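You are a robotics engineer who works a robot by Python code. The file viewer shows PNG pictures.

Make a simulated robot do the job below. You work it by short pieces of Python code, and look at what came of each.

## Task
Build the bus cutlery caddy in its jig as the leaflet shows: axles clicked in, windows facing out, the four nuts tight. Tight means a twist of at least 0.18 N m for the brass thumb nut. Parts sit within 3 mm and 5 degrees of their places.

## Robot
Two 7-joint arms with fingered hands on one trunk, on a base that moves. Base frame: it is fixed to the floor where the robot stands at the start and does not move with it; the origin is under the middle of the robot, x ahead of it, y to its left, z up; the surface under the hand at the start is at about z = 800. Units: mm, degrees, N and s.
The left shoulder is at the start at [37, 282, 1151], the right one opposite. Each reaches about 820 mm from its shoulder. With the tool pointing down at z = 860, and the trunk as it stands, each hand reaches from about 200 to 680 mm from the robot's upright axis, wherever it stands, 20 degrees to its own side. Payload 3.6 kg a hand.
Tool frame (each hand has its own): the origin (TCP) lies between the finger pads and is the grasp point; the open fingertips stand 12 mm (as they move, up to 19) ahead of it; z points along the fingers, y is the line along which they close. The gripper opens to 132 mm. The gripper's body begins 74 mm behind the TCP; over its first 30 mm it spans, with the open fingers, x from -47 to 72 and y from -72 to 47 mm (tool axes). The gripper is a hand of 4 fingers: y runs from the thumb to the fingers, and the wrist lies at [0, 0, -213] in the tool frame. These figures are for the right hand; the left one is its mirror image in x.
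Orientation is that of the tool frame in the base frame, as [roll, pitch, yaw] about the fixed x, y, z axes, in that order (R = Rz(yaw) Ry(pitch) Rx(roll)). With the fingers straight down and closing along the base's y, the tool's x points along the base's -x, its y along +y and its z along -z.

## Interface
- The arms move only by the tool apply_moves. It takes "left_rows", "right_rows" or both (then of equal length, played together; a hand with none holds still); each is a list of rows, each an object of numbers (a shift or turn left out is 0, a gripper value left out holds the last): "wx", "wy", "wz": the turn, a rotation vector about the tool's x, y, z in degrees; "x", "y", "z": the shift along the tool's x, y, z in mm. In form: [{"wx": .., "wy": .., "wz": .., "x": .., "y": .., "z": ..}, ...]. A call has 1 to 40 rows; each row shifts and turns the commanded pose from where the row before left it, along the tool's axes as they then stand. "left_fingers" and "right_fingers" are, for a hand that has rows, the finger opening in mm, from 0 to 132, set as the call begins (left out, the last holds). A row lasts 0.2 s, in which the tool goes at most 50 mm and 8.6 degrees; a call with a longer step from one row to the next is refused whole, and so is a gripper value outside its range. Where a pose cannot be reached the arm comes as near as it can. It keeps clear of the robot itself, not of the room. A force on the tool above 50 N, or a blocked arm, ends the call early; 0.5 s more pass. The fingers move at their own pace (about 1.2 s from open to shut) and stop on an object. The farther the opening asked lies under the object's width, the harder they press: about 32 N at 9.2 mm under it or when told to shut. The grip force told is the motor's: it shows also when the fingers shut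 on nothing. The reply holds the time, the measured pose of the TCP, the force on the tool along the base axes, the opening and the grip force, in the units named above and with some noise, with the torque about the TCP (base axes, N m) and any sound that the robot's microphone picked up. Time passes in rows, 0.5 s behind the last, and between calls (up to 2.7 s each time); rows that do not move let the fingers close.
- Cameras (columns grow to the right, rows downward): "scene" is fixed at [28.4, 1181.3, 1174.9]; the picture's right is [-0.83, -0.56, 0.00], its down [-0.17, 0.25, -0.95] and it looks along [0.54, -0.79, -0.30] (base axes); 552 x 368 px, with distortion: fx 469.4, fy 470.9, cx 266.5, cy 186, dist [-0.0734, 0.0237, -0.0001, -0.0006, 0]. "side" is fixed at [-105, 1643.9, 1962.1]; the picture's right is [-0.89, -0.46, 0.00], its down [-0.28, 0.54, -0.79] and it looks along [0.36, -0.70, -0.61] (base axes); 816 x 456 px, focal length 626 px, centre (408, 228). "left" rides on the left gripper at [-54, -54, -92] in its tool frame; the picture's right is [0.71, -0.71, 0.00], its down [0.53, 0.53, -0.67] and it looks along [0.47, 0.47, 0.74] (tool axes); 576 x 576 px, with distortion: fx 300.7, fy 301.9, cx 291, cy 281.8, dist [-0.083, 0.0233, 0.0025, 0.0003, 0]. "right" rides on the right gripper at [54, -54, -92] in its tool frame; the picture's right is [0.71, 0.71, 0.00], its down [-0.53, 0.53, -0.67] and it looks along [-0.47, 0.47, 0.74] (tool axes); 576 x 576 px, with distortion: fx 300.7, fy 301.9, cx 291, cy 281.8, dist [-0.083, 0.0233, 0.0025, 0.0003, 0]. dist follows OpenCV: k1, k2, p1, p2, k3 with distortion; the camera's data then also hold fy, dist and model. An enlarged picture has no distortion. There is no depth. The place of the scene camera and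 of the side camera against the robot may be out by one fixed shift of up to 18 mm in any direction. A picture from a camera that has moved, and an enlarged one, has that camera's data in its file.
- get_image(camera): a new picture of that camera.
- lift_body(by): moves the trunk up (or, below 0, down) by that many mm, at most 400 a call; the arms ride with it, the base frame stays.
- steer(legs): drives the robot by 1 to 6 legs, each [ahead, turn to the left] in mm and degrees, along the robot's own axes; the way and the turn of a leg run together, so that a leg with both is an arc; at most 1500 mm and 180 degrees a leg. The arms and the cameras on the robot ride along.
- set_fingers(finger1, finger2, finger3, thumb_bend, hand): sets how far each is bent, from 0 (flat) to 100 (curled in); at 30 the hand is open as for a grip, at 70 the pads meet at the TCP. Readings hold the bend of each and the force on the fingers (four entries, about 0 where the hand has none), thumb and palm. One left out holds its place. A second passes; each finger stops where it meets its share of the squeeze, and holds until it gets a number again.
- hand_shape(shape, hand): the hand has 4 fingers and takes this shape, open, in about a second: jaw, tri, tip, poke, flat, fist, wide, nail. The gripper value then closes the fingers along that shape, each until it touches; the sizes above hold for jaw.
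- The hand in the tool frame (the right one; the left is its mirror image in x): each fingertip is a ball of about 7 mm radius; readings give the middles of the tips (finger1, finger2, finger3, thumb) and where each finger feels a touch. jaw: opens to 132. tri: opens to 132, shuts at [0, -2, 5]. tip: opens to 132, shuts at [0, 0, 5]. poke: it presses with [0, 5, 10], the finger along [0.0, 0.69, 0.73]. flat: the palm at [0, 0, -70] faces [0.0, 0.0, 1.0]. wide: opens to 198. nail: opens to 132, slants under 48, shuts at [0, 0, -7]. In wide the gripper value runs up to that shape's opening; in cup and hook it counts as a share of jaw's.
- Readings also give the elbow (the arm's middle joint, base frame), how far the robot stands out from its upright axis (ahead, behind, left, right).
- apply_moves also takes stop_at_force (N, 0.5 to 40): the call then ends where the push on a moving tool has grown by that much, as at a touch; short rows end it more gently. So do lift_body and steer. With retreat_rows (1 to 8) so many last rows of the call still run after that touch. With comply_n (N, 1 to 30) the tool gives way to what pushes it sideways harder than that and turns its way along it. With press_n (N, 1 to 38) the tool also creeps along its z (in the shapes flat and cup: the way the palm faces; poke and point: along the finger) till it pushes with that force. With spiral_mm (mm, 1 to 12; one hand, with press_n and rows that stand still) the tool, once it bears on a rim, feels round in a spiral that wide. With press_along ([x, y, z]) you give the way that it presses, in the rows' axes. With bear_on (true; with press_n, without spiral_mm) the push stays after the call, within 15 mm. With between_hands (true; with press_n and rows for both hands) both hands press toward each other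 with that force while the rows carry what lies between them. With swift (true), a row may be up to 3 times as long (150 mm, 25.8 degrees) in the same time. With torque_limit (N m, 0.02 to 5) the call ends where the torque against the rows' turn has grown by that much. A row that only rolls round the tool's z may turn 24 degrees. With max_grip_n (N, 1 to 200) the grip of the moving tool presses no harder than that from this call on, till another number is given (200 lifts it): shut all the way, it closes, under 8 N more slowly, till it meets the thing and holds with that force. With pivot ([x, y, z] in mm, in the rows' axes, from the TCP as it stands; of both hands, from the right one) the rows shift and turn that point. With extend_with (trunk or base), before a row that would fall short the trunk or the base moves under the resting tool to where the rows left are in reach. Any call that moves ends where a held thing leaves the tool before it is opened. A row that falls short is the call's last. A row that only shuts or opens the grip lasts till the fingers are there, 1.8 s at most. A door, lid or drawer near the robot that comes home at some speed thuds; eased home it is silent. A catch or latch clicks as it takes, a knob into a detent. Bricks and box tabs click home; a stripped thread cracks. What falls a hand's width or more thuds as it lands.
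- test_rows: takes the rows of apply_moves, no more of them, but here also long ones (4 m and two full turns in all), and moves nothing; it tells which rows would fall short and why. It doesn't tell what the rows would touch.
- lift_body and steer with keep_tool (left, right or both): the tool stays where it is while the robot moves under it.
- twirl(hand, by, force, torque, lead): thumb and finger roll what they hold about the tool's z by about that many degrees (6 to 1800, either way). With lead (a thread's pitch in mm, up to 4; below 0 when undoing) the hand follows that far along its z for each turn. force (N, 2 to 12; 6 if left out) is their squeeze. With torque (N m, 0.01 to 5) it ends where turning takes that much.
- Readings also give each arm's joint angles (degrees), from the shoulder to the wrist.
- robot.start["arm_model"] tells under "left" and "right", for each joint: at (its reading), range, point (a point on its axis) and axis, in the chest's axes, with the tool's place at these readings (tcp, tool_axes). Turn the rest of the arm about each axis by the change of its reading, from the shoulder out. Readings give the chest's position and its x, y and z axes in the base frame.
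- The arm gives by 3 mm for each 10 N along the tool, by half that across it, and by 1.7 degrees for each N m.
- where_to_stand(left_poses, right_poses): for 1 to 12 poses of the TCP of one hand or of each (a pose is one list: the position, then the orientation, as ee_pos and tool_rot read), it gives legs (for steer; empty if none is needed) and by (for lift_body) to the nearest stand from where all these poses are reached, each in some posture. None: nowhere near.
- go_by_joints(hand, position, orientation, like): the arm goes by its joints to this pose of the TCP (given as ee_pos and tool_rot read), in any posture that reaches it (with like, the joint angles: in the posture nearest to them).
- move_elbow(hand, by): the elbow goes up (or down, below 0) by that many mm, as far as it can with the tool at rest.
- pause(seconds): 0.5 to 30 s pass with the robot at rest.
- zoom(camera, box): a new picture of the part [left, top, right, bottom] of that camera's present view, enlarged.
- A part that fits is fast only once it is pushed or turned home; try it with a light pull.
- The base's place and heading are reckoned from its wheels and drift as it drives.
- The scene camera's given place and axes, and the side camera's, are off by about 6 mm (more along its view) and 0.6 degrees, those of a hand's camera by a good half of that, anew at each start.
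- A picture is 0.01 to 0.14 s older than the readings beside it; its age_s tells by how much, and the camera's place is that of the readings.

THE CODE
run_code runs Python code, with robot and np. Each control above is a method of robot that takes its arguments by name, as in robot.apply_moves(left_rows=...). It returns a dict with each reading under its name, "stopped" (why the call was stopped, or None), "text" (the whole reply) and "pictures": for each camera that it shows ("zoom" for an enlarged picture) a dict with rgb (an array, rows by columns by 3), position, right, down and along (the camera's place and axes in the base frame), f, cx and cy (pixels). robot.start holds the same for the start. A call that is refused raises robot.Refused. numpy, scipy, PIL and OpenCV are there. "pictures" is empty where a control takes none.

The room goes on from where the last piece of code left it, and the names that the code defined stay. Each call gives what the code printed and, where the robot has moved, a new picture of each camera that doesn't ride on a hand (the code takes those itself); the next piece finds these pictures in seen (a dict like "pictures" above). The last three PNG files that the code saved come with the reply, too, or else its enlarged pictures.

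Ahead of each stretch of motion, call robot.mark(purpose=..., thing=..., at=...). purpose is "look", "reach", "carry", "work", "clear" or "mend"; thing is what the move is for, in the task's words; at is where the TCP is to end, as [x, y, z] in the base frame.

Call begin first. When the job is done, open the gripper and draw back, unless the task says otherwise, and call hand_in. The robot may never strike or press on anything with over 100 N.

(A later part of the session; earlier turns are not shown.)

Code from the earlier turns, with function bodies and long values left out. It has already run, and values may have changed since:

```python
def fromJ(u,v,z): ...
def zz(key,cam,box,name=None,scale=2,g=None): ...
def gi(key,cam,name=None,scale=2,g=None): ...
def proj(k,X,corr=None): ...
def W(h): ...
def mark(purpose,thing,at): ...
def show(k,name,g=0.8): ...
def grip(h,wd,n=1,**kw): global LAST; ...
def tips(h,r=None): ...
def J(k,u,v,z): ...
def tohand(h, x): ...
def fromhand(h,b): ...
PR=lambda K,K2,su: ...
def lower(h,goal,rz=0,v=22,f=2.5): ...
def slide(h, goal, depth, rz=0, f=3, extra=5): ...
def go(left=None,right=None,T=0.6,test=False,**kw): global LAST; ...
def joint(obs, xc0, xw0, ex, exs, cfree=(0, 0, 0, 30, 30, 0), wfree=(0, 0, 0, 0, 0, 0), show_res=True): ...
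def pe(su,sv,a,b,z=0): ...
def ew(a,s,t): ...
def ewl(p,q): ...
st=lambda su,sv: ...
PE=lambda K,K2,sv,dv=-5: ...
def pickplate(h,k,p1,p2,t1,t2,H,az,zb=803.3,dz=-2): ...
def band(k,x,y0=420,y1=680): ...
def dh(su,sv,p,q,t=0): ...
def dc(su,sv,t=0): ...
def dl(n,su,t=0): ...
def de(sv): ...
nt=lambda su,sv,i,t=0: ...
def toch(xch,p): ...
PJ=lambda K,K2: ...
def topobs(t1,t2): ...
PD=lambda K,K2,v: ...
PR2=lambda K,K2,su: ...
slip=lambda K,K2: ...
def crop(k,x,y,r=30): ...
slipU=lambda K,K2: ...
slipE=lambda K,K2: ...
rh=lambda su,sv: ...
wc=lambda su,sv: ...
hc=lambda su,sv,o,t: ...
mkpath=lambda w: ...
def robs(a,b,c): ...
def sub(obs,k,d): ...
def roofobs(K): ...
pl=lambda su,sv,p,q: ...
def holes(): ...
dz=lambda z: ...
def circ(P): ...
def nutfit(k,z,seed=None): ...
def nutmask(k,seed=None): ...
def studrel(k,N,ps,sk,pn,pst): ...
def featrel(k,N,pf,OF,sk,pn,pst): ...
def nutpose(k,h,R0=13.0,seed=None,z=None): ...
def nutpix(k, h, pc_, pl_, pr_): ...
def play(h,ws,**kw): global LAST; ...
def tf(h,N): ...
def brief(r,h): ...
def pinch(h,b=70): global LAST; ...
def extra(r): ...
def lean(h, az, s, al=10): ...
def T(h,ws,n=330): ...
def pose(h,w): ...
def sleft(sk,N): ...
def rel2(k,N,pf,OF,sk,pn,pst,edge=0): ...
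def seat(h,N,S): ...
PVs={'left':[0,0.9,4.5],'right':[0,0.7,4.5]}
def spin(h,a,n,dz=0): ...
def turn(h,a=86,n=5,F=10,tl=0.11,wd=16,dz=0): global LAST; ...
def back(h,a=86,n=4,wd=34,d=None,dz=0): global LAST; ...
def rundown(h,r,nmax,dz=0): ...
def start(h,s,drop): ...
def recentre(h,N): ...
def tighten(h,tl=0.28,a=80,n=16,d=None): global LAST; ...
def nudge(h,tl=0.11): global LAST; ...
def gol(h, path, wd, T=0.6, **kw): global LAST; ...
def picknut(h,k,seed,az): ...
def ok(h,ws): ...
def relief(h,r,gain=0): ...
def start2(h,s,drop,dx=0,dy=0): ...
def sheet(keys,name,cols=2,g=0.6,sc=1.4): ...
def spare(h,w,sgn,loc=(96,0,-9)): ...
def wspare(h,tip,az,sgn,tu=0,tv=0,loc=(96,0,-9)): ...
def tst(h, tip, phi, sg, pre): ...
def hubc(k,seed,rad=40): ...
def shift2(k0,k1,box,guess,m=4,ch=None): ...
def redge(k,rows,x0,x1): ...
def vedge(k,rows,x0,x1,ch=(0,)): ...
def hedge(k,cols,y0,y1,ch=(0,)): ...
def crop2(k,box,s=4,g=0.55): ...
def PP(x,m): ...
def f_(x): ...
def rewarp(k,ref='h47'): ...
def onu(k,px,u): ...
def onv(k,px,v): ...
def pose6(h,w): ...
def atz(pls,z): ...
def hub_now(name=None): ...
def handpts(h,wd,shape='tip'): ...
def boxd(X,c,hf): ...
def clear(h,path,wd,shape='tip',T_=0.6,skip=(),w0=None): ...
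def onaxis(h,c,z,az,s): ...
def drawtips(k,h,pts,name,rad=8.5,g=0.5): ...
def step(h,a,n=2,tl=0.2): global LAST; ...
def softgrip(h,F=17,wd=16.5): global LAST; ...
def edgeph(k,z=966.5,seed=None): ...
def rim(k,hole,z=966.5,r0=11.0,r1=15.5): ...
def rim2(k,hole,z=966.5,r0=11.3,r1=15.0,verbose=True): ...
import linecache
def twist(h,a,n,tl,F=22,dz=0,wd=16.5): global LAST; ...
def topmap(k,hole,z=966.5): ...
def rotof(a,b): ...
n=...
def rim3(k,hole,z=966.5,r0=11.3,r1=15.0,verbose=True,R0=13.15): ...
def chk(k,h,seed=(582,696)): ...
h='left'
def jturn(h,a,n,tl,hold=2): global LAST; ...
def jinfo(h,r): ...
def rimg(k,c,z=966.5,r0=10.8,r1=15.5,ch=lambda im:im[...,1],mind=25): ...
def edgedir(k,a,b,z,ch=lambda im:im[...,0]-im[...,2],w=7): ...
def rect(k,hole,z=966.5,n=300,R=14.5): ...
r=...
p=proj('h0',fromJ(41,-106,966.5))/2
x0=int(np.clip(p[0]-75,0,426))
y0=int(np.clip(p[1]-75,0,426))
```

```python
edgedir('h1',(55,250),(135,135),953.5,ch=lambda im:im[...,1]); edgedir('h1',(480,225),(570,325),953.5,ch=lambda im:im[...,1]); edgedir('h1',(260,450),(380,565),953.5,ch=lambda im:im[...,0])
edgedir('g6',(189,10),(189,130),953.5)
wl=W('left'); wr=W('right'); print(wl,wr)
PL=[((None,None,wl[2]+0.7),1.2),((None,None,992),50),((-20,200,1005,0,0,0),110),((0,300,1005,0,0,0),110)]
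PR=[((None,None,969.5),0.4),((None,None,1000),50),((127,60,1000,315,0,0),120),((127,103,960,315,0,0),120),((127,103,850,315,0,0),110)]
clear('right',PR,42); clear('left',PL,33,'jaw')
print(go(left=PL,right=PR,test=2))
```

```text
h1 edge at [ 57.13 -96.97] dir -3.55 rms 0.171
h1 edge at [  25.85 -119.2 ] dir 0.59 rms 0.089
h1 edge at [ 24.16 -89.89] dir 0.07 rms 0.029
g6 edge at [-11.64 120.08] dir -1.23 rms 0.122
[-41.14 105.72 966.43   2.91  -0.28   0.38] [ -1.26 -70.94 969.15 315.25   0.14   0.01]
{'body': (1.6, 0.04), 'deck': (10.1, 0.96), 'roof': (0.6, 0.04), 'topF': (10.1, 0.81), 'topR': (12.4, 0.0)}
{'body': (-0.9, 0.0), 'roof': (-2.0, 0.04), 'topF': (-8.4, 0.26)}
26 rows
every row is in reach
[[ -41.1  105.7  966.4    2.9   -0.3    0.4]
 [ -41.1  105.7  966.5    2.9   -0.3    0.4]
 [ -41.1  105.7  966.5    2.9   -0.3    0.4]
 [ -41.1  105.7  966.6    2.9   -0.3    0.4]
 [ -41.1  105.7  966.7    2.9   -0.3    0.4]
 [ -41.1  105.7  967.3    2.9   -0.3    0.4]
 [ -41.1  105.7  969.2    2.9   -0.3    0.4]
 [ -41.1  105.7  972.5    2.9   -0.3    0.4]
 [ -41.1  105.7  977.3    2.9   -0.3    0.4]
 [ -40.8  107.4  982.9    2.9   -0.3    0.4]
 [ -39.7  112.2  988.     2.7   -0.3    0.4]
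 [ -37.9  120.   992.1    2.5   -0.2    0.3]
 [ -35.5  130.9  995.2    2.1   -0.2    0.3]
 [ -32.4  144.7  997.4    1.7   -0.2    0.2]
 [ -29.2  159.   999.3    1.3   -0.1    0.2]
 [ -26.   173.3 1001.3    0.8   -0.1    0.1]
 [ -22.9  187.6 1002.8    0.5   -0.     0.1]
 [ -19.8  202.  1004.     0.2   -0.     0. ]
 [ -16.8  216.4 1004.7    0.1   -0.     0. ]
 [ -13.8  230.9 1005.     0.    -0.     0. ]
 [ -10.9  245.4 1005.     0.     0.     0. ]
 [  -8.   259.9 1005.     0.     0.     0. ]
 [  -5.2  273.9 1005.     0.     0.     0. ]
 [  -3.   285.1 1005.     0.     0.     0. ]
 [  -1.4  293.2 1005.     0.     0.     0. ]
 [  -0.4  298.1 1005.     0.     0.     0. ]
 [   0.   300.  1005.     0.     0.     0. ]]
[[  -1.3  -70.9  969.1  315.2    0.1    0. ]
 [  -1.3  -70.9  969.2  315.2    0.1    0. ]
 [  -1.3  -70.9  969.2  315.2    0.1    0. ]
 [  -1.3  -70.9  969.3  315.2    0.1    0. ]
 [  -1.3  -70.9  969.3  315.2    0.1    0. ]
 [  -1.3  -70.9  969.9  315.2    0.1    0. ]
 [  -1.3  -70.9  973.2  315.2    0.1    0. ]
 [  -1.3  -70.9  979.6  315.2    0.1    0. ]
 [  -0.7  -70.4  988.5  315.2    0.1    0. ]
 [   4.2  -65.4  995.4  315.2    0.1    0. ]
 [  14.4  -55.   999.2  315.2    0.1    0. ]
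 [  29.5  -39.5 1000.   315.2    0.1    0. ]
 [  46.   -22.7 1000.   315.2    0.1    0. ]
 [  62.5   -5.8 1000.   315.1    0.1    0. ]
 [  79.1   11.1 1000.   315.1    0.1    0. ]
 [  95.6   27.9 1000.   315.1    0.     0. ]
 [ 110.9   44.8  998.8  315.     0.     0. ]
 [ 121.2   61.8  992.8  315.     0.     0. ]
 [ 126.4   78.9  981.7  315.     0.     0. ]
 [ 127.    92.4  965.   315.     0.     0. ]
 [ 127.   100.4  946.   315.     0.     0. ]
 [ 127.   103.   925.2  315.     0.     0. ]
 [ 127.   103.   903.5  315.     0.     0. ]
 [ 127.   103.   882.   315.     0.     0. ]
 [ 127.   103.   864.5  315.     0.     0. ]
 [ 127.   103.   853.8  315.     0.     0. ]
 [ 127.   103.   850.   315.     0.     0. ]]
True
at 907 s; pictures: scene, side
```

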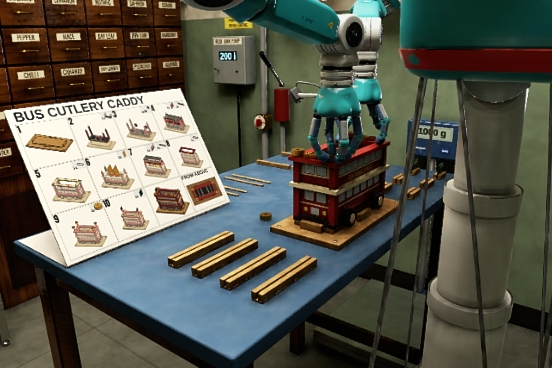

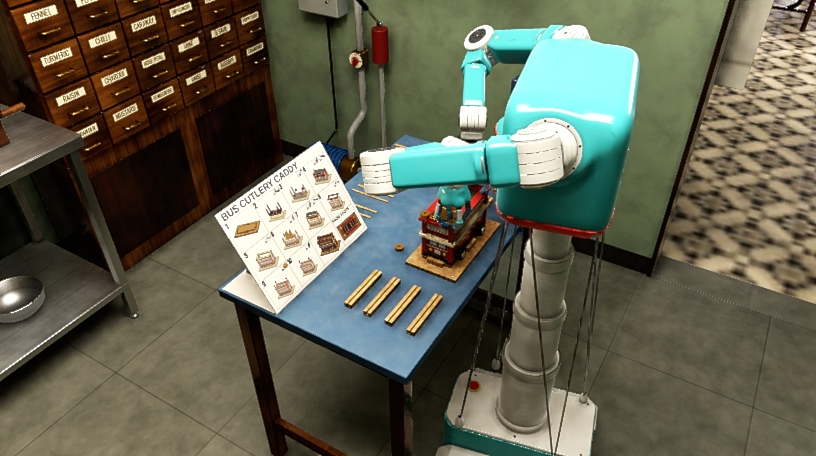

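```python
PL=[((None,None,wl[2]+1.3),2.2),((None,None,992),50),((-20,200,1005,0,0,0),120),((0,300,1005,0,0,0),120)]
PR=[((None,None,1000),50),((25,-45,1002),40),((130,60,1000,315,0,0),120),((130,103,960,315,0,0),120),((127,103,850,315,0,0),110)]
clear('right',PR,42)
mark('reach','last brass thumb nut',(127,103,850))
r=go(left=PL,right=PR,left_fingers=33,right_fingers=42)
zz('k1','right',[200,150,376,326]);
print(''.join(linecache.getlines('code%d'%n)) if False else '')
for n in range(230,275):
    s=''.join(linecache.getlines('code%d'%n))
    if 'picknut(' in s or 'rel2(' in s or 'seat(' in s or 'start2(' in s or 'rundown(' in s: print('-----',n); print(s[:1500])
```

```text
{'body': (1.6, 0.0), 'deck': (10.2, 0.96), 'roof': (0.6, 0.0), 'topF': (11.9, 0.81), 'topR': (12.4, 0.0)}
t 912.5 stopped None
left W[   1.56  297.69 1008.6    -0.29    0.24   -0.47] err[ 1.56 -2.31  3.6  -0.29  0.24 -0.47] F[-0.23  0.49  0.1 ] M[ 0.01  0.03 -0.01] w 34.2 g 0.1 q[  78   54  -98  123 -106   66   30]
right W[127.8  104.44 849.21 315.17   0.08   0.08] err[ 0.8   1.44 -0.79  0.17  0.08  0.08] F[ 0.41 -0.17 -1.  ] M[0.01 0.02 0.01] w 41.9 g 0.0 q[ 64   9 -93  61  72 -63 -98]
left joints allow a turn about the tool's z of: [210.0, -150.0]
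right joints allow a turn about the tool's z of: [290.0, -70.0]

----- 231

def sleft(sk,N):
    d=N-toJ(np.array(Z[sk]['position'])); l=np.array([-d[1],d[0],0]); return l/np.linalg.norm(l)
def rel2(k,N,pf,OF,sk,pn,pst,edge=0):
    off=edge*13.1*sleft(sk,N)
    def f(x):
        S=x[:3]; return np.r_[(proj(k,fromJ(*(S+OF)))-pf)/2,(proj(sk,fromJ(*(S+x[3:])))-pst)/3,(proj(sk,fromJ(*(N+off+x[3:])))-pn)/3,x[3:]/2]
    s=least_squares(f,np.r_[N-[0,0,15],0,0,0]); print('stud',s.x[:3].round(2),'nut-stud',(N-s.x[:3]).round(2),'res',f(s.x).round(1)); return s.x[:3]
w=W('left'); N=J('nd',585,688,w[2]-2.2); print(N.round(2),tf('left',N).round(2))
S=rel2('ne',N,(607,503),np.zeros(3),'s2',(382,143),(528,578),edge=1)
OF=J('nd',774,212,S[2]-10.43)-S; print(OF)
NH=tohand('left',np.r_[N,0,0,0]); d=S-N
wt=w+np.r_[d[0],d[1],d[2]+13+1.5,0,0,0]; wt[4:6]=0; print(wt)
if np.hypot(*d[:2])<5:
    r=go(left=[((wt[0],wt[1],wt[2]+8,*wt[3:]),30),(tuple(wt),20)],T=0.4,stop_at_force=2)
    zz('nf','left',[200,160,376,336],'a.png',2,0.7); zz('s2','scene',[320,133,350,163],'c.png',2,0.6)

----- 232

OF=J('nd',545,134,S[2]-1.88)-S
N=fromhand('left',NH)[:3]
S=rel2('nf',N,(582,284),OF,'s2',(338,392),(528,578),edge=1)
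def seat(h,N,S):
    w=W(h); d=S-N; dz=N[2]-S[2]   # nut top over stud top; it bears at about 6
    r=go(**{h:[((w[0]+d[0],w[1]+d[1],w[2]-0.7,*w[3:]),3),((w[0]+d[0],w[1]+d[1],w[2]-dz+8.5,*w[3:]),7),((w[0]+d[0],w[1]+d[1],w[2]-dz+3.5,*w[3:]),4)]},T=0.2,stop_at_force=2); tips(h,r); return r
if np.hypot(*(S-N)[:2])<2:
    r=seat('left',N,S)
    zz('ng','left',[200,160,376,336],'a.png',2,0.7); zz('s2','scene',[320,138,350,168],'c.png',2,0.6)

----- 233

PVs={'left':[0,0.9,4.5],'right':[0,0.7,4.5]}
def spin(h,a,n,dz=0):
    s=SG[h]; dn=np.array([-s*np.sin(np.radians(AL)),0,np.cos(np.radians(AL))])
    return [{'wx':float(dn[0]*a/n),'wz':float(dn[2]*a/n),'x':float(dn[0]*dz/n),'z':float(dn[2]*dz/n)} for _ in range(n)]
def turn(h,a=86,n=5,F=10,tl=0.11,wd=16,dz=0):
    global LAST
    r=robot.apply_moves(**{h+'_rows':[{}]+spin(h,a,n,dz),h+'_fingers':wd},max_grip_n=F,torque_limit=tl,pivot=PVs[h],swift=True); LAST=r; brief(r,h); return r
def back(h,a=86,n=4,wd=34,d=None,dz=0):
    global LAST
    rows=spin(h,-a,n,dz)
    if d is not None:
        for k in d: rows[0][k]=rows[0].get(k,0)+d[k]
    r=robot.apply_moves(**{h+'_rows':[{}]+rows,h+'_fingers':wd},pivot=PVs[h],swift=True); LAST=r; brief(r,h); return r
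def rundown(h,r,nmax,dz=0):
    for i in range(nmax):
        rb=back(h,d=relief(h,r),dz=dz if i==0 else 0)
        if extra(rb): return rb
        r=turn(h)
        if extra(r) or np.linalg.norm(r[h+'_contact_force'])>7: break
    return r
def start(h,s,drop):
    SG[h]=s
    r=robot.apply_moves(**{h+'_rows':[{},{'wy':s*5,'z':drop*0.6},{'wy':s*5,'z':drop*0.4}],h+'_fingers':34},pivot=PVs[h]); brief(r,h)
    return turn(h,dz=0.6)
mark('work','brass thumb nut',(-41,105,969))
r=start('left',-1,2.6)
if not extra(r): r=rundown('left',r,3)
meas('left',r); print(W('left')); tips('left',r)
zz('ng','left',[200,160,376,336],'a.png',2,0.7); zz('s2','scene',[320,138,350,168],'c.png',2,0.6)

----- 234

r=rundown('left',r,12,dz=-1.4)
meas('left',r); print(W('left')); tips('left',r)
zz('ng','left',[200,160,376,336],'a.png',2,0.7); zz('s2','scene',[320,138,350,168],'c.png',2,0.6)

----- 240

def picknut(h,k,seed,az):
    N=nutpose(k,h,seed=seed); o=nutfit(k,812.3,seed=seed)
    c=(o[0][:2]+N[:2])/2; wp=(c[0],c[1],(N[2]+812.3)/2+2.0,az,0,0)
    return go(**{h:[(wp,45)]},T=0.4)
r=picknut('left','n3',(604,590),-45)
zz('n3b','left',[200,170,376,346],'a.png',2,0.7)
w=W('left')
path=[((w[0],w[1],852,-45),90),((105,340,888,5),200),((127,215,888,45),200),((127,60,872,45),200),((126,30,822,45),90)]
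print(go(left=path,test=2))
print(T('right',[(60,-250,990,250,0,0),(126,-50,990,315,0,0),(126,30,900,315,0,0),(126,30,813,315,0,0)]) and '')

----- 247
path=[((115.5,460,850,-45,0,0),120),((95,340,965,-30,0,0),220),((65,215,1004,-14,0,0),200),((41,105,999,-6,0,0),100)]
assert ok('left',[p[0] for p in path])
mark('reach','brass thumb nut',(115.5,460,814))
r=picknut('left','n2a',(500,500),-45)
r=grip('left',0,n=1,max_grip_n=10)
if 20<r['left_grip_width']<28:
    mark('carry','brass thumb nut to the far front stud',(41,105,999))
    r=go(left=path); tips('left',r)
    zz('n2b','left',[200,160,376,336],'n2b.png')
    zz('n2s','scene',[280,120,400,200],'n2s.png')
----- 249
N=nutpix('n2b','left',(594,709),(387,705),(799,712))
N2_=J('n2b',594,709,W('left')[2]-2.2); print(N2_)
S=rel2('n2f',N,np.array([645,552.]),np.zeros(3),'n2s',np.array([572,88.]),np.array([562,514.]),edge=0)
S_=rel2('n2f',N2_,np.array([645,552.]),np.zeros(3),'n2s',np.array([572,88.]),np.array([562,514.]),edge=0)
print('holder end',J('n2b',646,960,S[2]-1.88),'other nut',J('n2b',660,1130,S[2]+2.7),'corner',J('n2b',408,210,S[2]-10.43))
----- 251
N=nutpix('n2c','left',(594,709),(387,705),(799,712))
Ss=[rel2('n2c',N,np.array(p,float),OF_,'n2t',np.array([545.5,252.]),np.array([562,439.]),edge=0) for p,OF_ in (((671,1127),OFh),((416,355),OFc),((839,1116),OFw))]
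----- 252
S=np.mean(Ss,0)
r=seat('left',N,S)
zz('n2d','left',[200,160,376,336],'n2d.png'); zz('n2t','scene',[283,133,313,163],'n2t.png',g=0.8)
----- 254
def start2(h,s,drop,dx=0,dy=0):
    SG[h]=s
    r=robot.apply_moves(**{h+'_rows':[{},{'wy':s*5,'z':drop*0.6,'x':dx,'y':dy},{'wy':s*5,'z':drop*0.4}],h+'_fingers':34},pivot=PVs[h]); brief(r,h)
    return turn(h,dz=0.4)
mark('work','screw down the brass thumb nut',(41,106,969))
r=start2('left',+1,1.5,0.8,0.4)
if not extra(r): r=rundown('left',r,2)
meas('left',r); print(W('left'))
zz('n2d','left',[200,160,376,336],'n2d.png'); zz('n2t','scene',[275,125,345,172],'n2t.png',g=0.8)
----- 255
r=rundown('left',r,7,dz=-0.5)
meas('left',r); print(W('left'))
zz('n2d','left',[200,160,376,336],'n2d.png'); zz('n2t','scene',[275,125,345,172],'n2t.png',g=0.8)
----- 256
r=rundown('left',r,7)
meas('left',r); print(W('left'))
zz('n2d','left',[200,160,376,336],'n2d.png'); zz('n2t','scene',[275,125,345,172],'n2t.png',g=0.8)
at 913 s; pictures: scene, side, 1593_zoom.png
```

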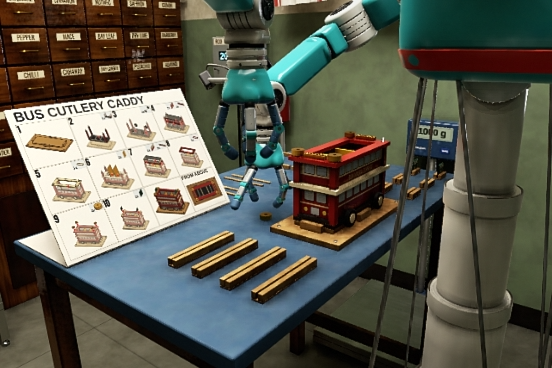

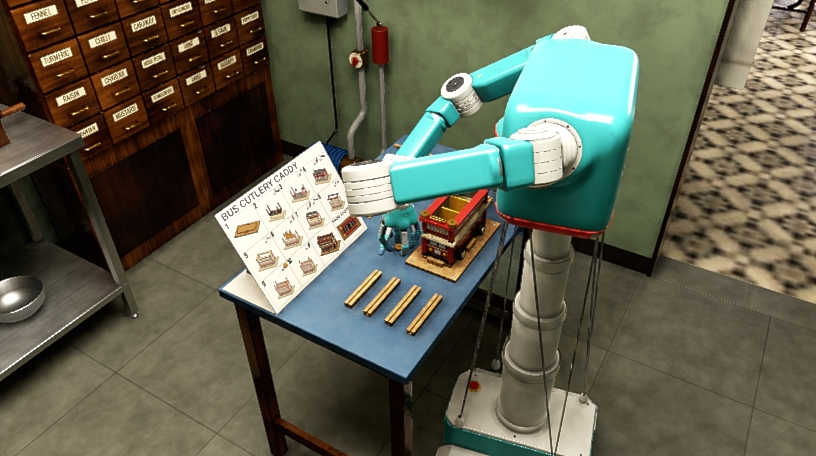

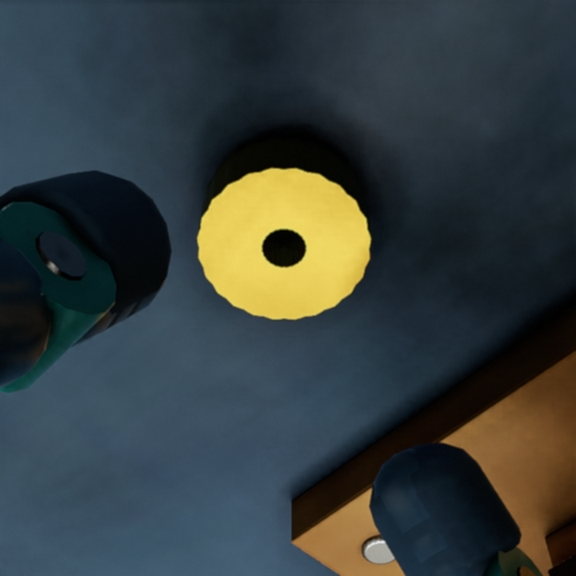

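```python
ph,t=rim3('k1',(568,494),z=812.3)
N=nutpose('k1','right',seed=(568,580)); o=nutfit('k1',812.3,seed=(568,580)); print(o[0])
w=W('right')
path=[((130,103,850,315,0,0),110),((130,95,975,315,0,0),200),((110,60,1003,310,0,0),200),((10,-60,1003,280,0,0),180),((-40,-106.5,999,264,0,0),100)]
print(ok('right',[p[0] for p in path]))
clear('right',path,26,w0=np.array([127,103,814.3,315,0,0]))
```

```text
k1 360 amp 0.058 phase 7.1 centre px [567.8 496.3] top in tool [ 1.6  -1.17 36.86] J [128.9 102.8 812.4]
nut top [129.16 102.56 812.82] e 0.07 from TCP [  1.36  -1.88 -36.39]
k1 812.3 [128.94 102.78  13.05] 0.07
k1 812.3 [128.91 102.86   3.33] 0.03
[128.94 102.78  13.05]
True
{'deck': (14.2, 0.19), 'roof': (14.8, 0.29), 'topF': (14.4, 0.32), 'jig': (8.3, 0.0)}
at 913 s; pictures: scene, side
```

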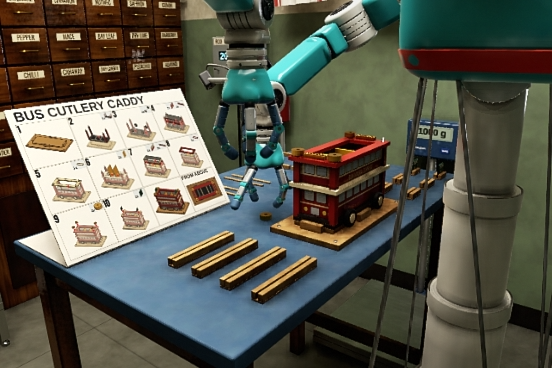

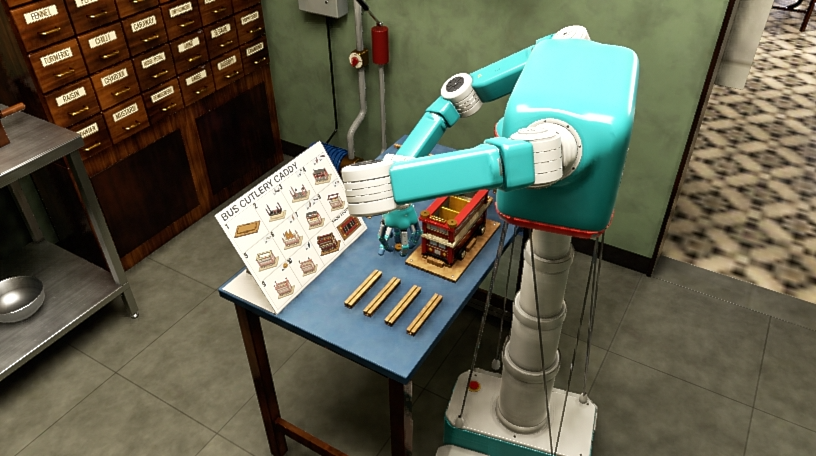

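```python
mark('reach','last brass thumb nut',(129,103,814.5))
r=picknut('right','k1',(568,580),315)
r=grip('right',0,n=1,max_grip_n=10)
zz('k2','right',[200,170,376,346]); rim3('k2',(576,700),z=812.3);
```

```text
nut top [129.16 102.56 812.82] e 0.07 from TCP [  1.36  -1.88 -36.39]
k1 812.3 [128.94 102.78  13.05] 0.07
k1 812.3 [128.91 102.86   3.33] 0.03
t 914.2 stopped None
right W[128.73 102.09 815.79 314.68  -0.32  -0.29] err[-0.32 -0.58  1.23 -0.32 -0.32 -0.29] F[ 0.48  0.33 -0.6 ] M[-0.02  0.01 -0.02] w 41.9 g 0.0 q[  61    5  -93   52   72  -60 -102]
right joints allow a turn about the tool's z of: [290.0, -70.0]
t 915.9 stopped None
right W[128.39 102.05 815.55 314.67  -0.35  -0.27] err[-0.66 -0.62  0.99 -0.33 -0.35 -0.27] F[-0.86  0.85 -0.1 ] M[-0.01 -0.01  0.04] w 20.0 g 9.6 q[  61    5  -93   53   71  -60 -101]
right joints allow a turn about the tool's z of: [290.0, -70.0]
tips [[86.7, -0.5, -1.2], [0.3, 15.4, 5.1], [-88.5, 0.3, -3.1], [0.0, -16.1, 5.5]] forces [0.1, 8.4, 0.0, 0.0, 8.4, 0.0] bend [17.0, 65.0, 14.0, 64.0] {'right_touch': [None, [0.5, 11.2, 5.3], None, [-0.8, -12.0, 4.8]]}
k2 272 amp 0.060 phase 6.9 centre px [562.7 680.6] top in tool [0.05 0.38 2.38] J [128.  102.  813.2]
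at 916 s; pictures: scene, side, 1602_zoom.png
```

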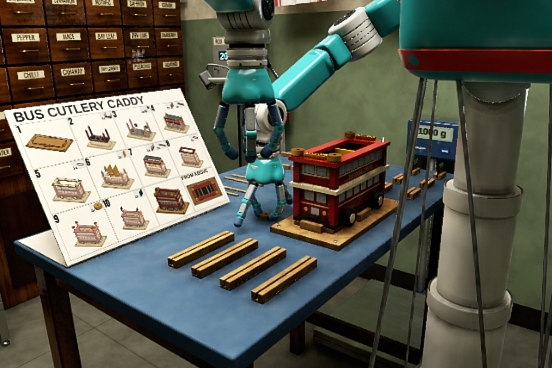

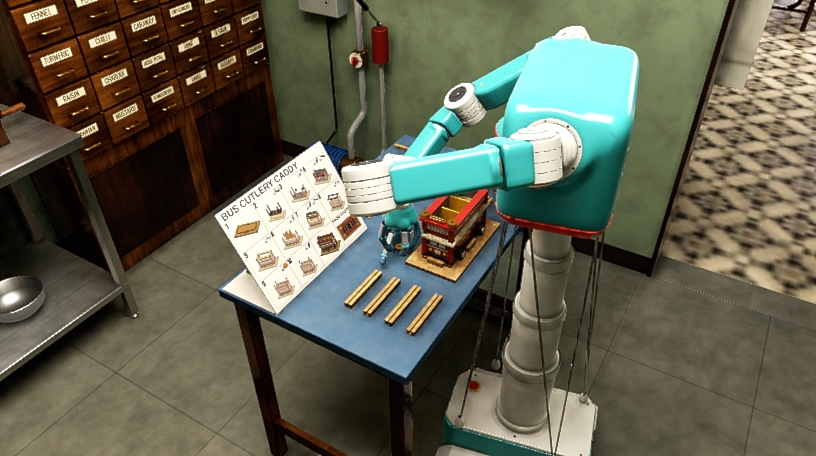

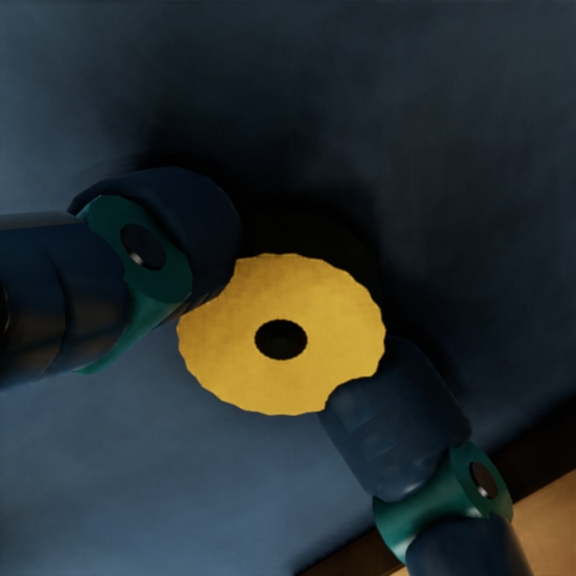

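```python
mark('carry','brass thumb nut to the near rear stud',(-40,-106.5,999))
r=go(right=path); tips('right',r)
zz('k3','right',[200,170,376,346]); rim3('k3',(563,681),z=W('right')[2]-2.4)
zz('k3f','right',[255,195,315,255]);
zz('k3s','scene',[369,116,399,146]);
```

```text
t 919.7 stopped None
right W[ -38.71 -107.03  999.75  264.01    0.36    0.23] err[ 1.29 -0.53  0.75  0.01  0.36  0.23] F[ 0.49  0.23 -0.1 ] M[ 0.01 -0.01  0.01] w 20.8 g 9.9 q[ 59  52 -90 144  56 -83 -11]
right joints allow a turn about the tool's z of: [210.0, -220.0]
tips [[76.0, 0.0, 4.3], [0.3, 15.4, 5.1], [-76.4, -0.3, 3.8], [0.0, -16.1, 5.5]] forces [0.1, 9.2, 0.1, 0.0, 9.2, 0.0] bend [27.0, 65.0, 27.0, 64.0] {'right_touch': [None, [-0.6, 12.0, 5.2], None, [0.5, -12.7, 5.2]]}
k3 274 amp 0.059 phase 1.0 centre px [563.5 683.5] top in tool [-0.26  0.75  2.66] J [ -39.  -106.3  997.1]
at 920 s; pictures: scene, side, 1607_zoom.png, 1608_zoom.png, 1609_zoom.png
```

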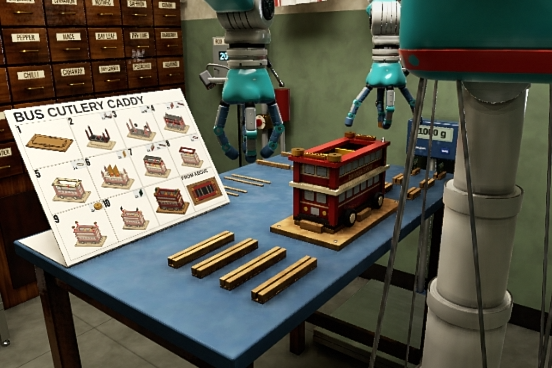

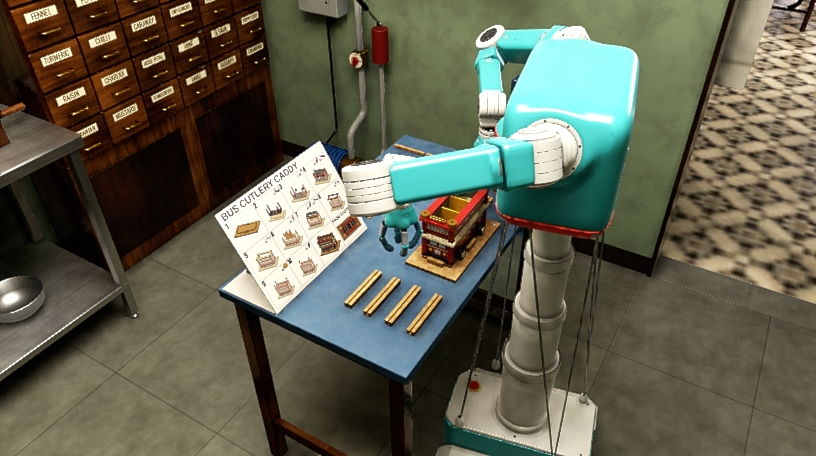

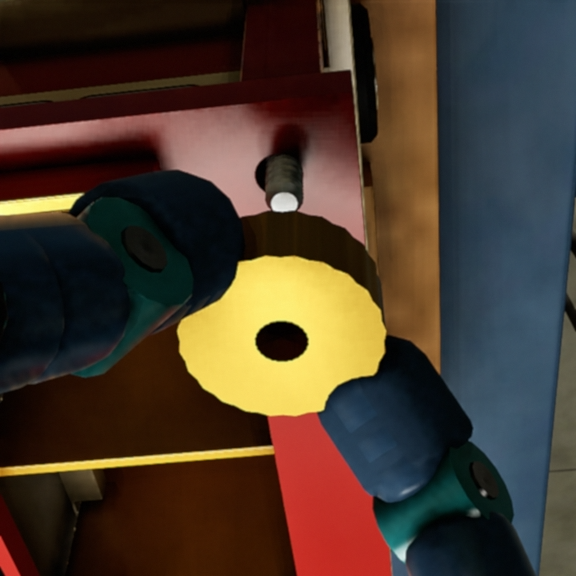

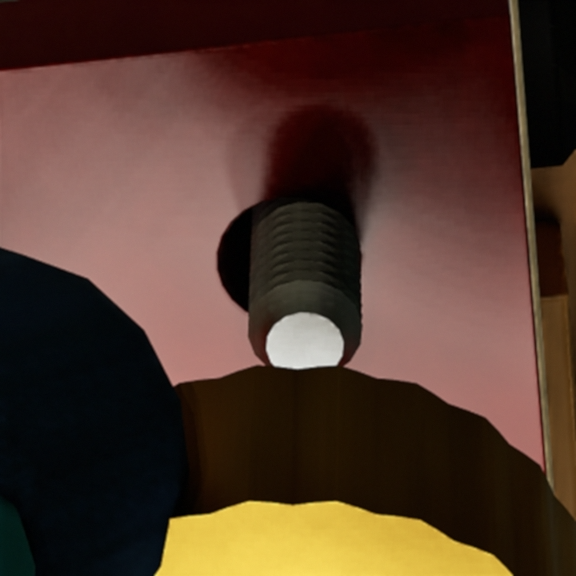

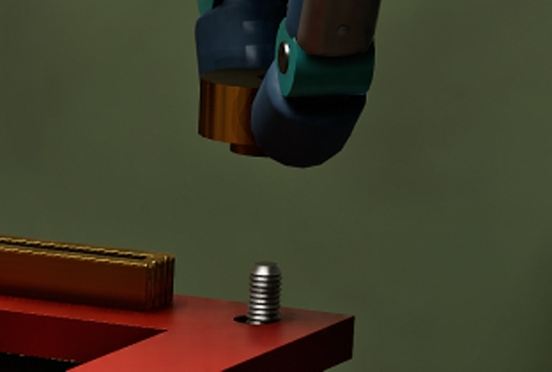

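```python
w=W('right'); N=J('k3',563.5,683.5,w[2]-2.5); print(N.round(2))
S=rel2('k3f',N,np.array([610.5,690.5]),np.zeros(3),'k3s',np.array([398.5,159.]),np.array([532.5,530.5]),edge=1)
# the nut's lower edge as a second check: left silhouette of the knurl's underside
print(proj('k3s',fromJ(*S))/2, proj('k3s',fromJ(*(N+13.1*sleft('k3s',N))))/2, proj('k3s',fromJ(*(N+13.1*sleft('k3s',N)-[0,0,9])))/2)
print('stud from hand camera alone at z=963.9',J('k3f',610.5,690.5,963.93).round(2))
OFc=J('k3',2*350.5,2*70.5,S[2]-10.43-7)-S; print('corner low',OFc)
OFc=J('k3f',2*510,2*17,S[2]-10.43)-S; print('corner top',OFc)
show('k3','a.png',0.6)
```

```text
[ -39.02 -106.42  997.25]
stud [ -39.22 -106.22  964.42] nut-stud [ 0.21 -0.2  32.83] res [ 0.  -0.  -0.2 -0.1  0.1 -0.  -0.4 -0.1 -0.5]
[261.85 259.47] [195.26  73.78] [192.59 124.41]
stud from hand camera alone at z=963.9 [ -39.18 -105.91  963.93]
corner low [-11.75 -12.11 -17.43]
corner top [-11.88 -11.72 -10.43]
at 920 s; pictures: a.png
```

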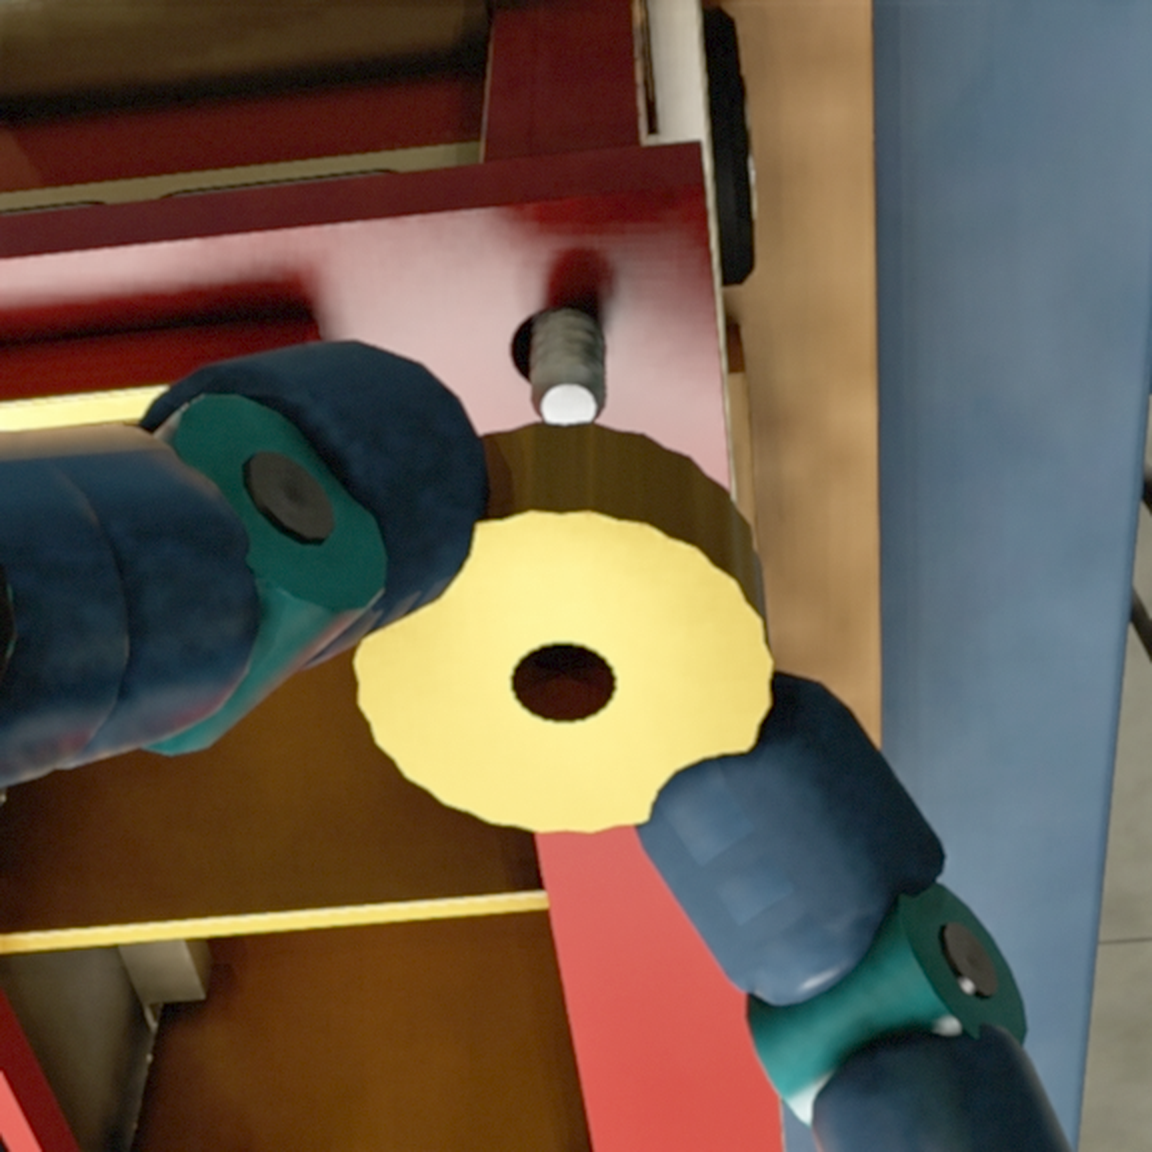

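```python
NH=tohand('right',np.r_[N,0,0,0]); d=S-N
wt=w+np.r_[d[0],d[1],d[2]+14.7,0,0,0]; wt[4:6]=0; print(wt)
r=go(right=[((wt[0],wt[1],wt[2]+6,*wt[3:]),30),(tuple(wt),20)],T=0.4,stop_at_force=2)
zz('k4','right',[200,170,376,346],'a.png',2,0.7); zz('k4s','scene',[369,121,399,151],'c.png',2,0.7);
```

```text
[ -38.92 -106.82  981.62  264.01    0.      0.  ]
t 921.1 stopped None
right W[ -39.08 -105.67  981.54  264.07   -0.18   -0.15] err[-0.16  1.16 -0.08  0.06 -0.18 -0.15] F[ 0.11 -0.19 -0.3 ] M[ 0.01  0.01 -0.01] w 20.8 g 10.3 q[ 57  51 -91 142  53 -82 -12]
right joints allow a turn about the tool's z of: [210.0, -220.0]
at 921 s; pictures: scene, side, a.png, c.png
```

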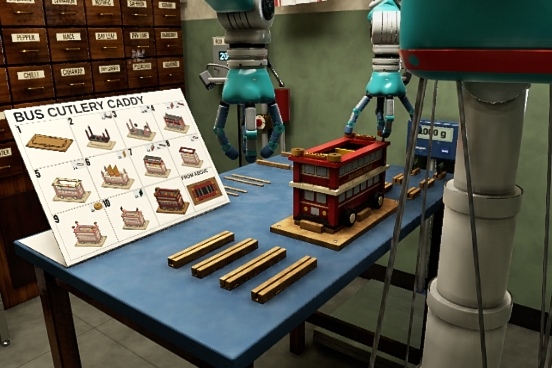

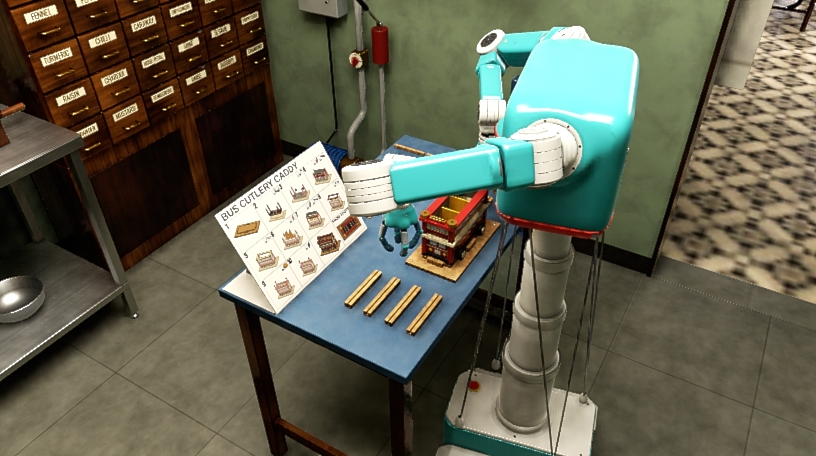

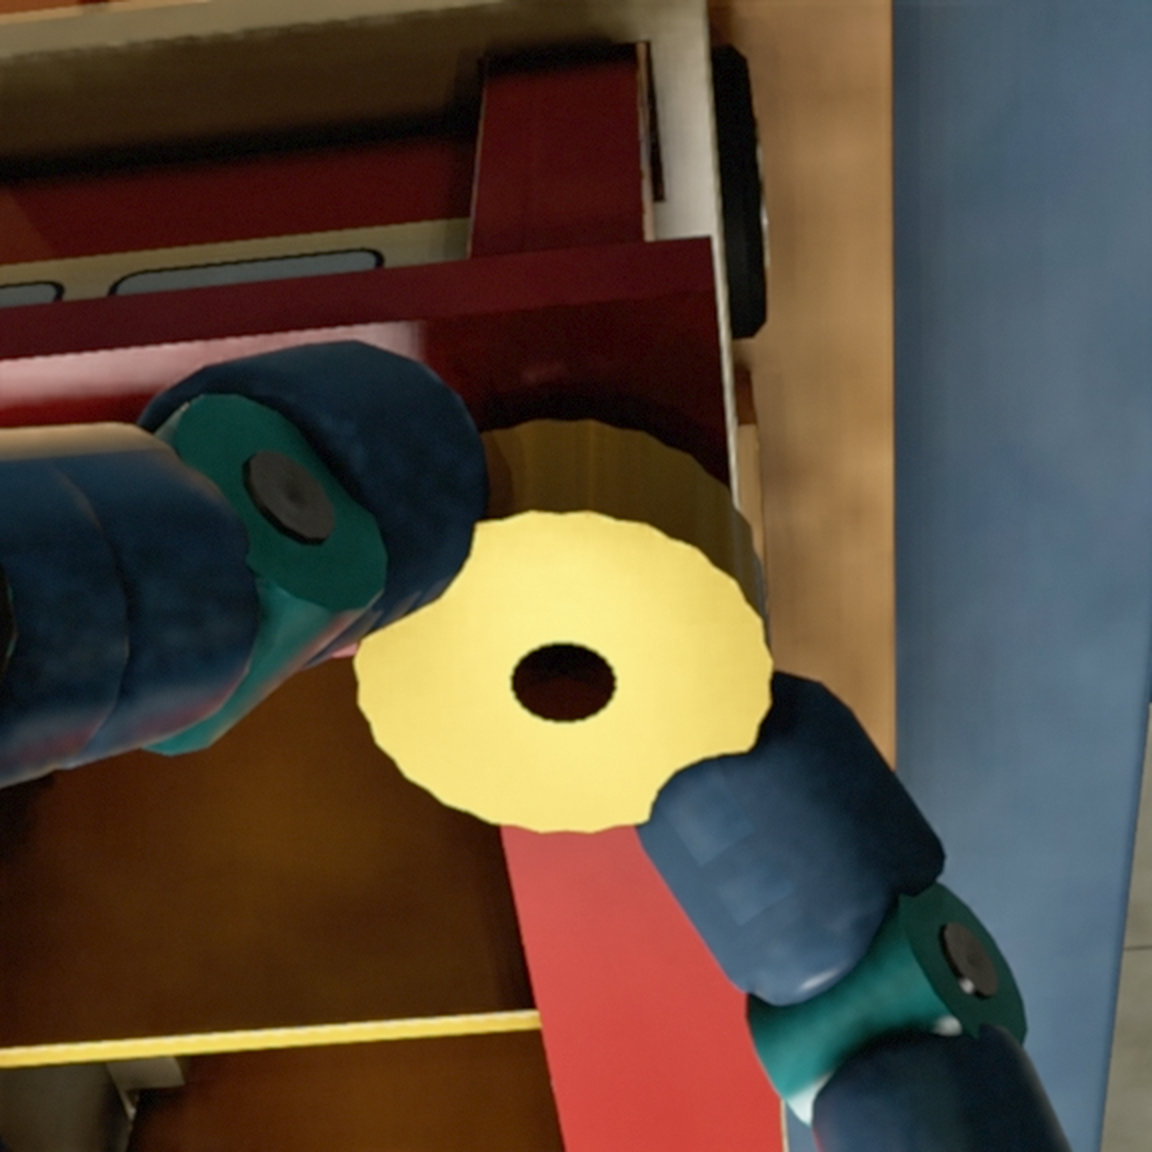

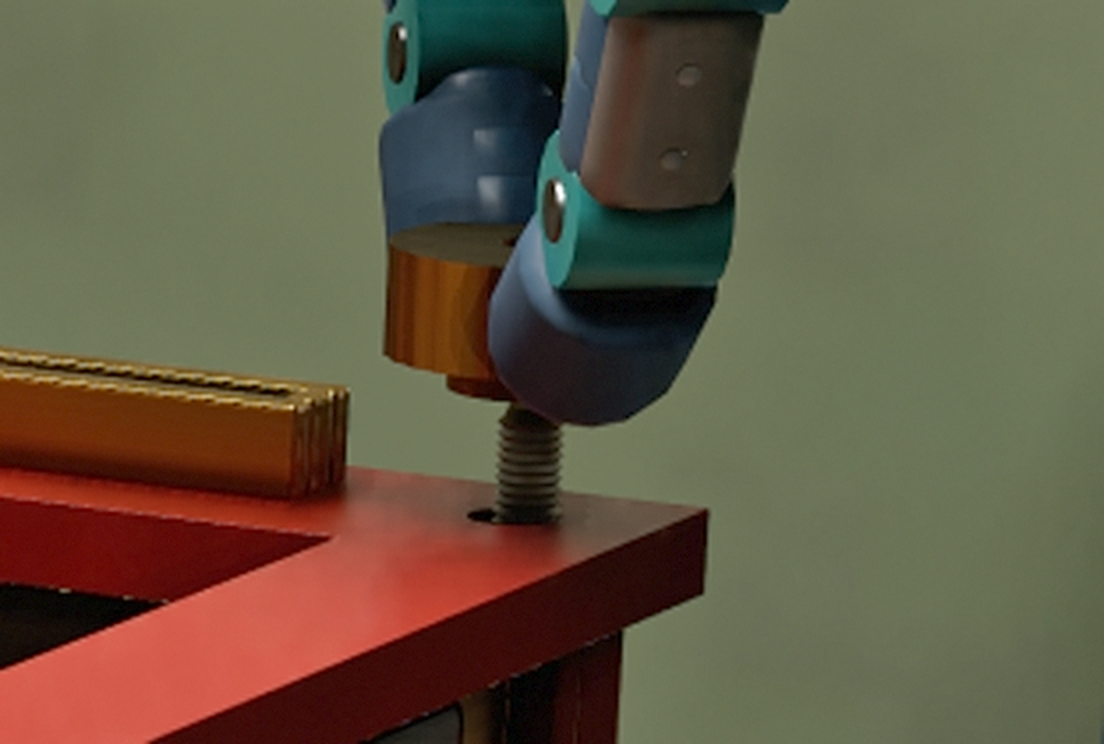

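```python
N=fromhand('right',NH)[:3]; print(N.round(2))
S=rel2('k4',N,np.array([710.,238]),np.array([-11.75,-12.11,-17.43]),'k4s',np.array([387,243.]),np.array([532.5,407.8]),edge=1)
if np.hypot(*(S-N)[:2])<1.5:
    r=seat('right',N,S)
    zz('k5','right',[200,170,376,346],'a.png',2,0.7); zz('k5s','scene',[369,121,399,151],'c.png',2,0.7); rim3('k5',(563,683),z=W('right')[2]-2.4)
```

```text
[ -39.36 -105.04  979.04]
stud [ -39.13 -105.85  964.43] nut-stud [-0.23  0.8  14.61] res [ 0.1 -0.1 -0.2 -0.1  0.1 -0.  -0.5 -0.1 -0.5]
t 923.7 stopped stopped in row 11 (right hand): the force on the tool changed by as much as was asked; the commanded pose now lies on the row's line, as far along as the tool got
right W[ -39.65 -106.58  974.05  264.1    -0.07   -0.03] err[-0.8  -0.11  3.62  0.04  0.11  0.12] F[ 1.68  0.31 -1.  ] M[ 0.01 -0.01  0.  ] w 20.8 g 9.7 q[ 56  51 -92 141  51 -82 -12]
right joints allow a turn about the tool's z of: [220.0, -220.0]
stopped in row 11 (right hand): the force on the tool changed by as much as was asked; the commanded pose now lies on the row's line, as far along as the tool got
tips [[76.0, 0.0, 4.3], [0.3, 15.4, 5.1], [-76.4, -0.3, 3.8], [0.0, -16.1, 5.5]] forces [0.1, 8.9, 0.0, 0.0, 9.3, 0.1] bend [27.0, 64.0, 27.0, 64.0] {'right_touch': [None, [0.4, 12.6, 4.6], None, [-0.2, -11.8, 4.7]]}
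k5 270 amp 0.058 phase 1.6 centre px [561.9 682.9] top in tool [-0.39  0.74  2.81] J [ -39.8 -105.8  971.2]
at 924 s; pictures: scene, side, a.png, c.png
```

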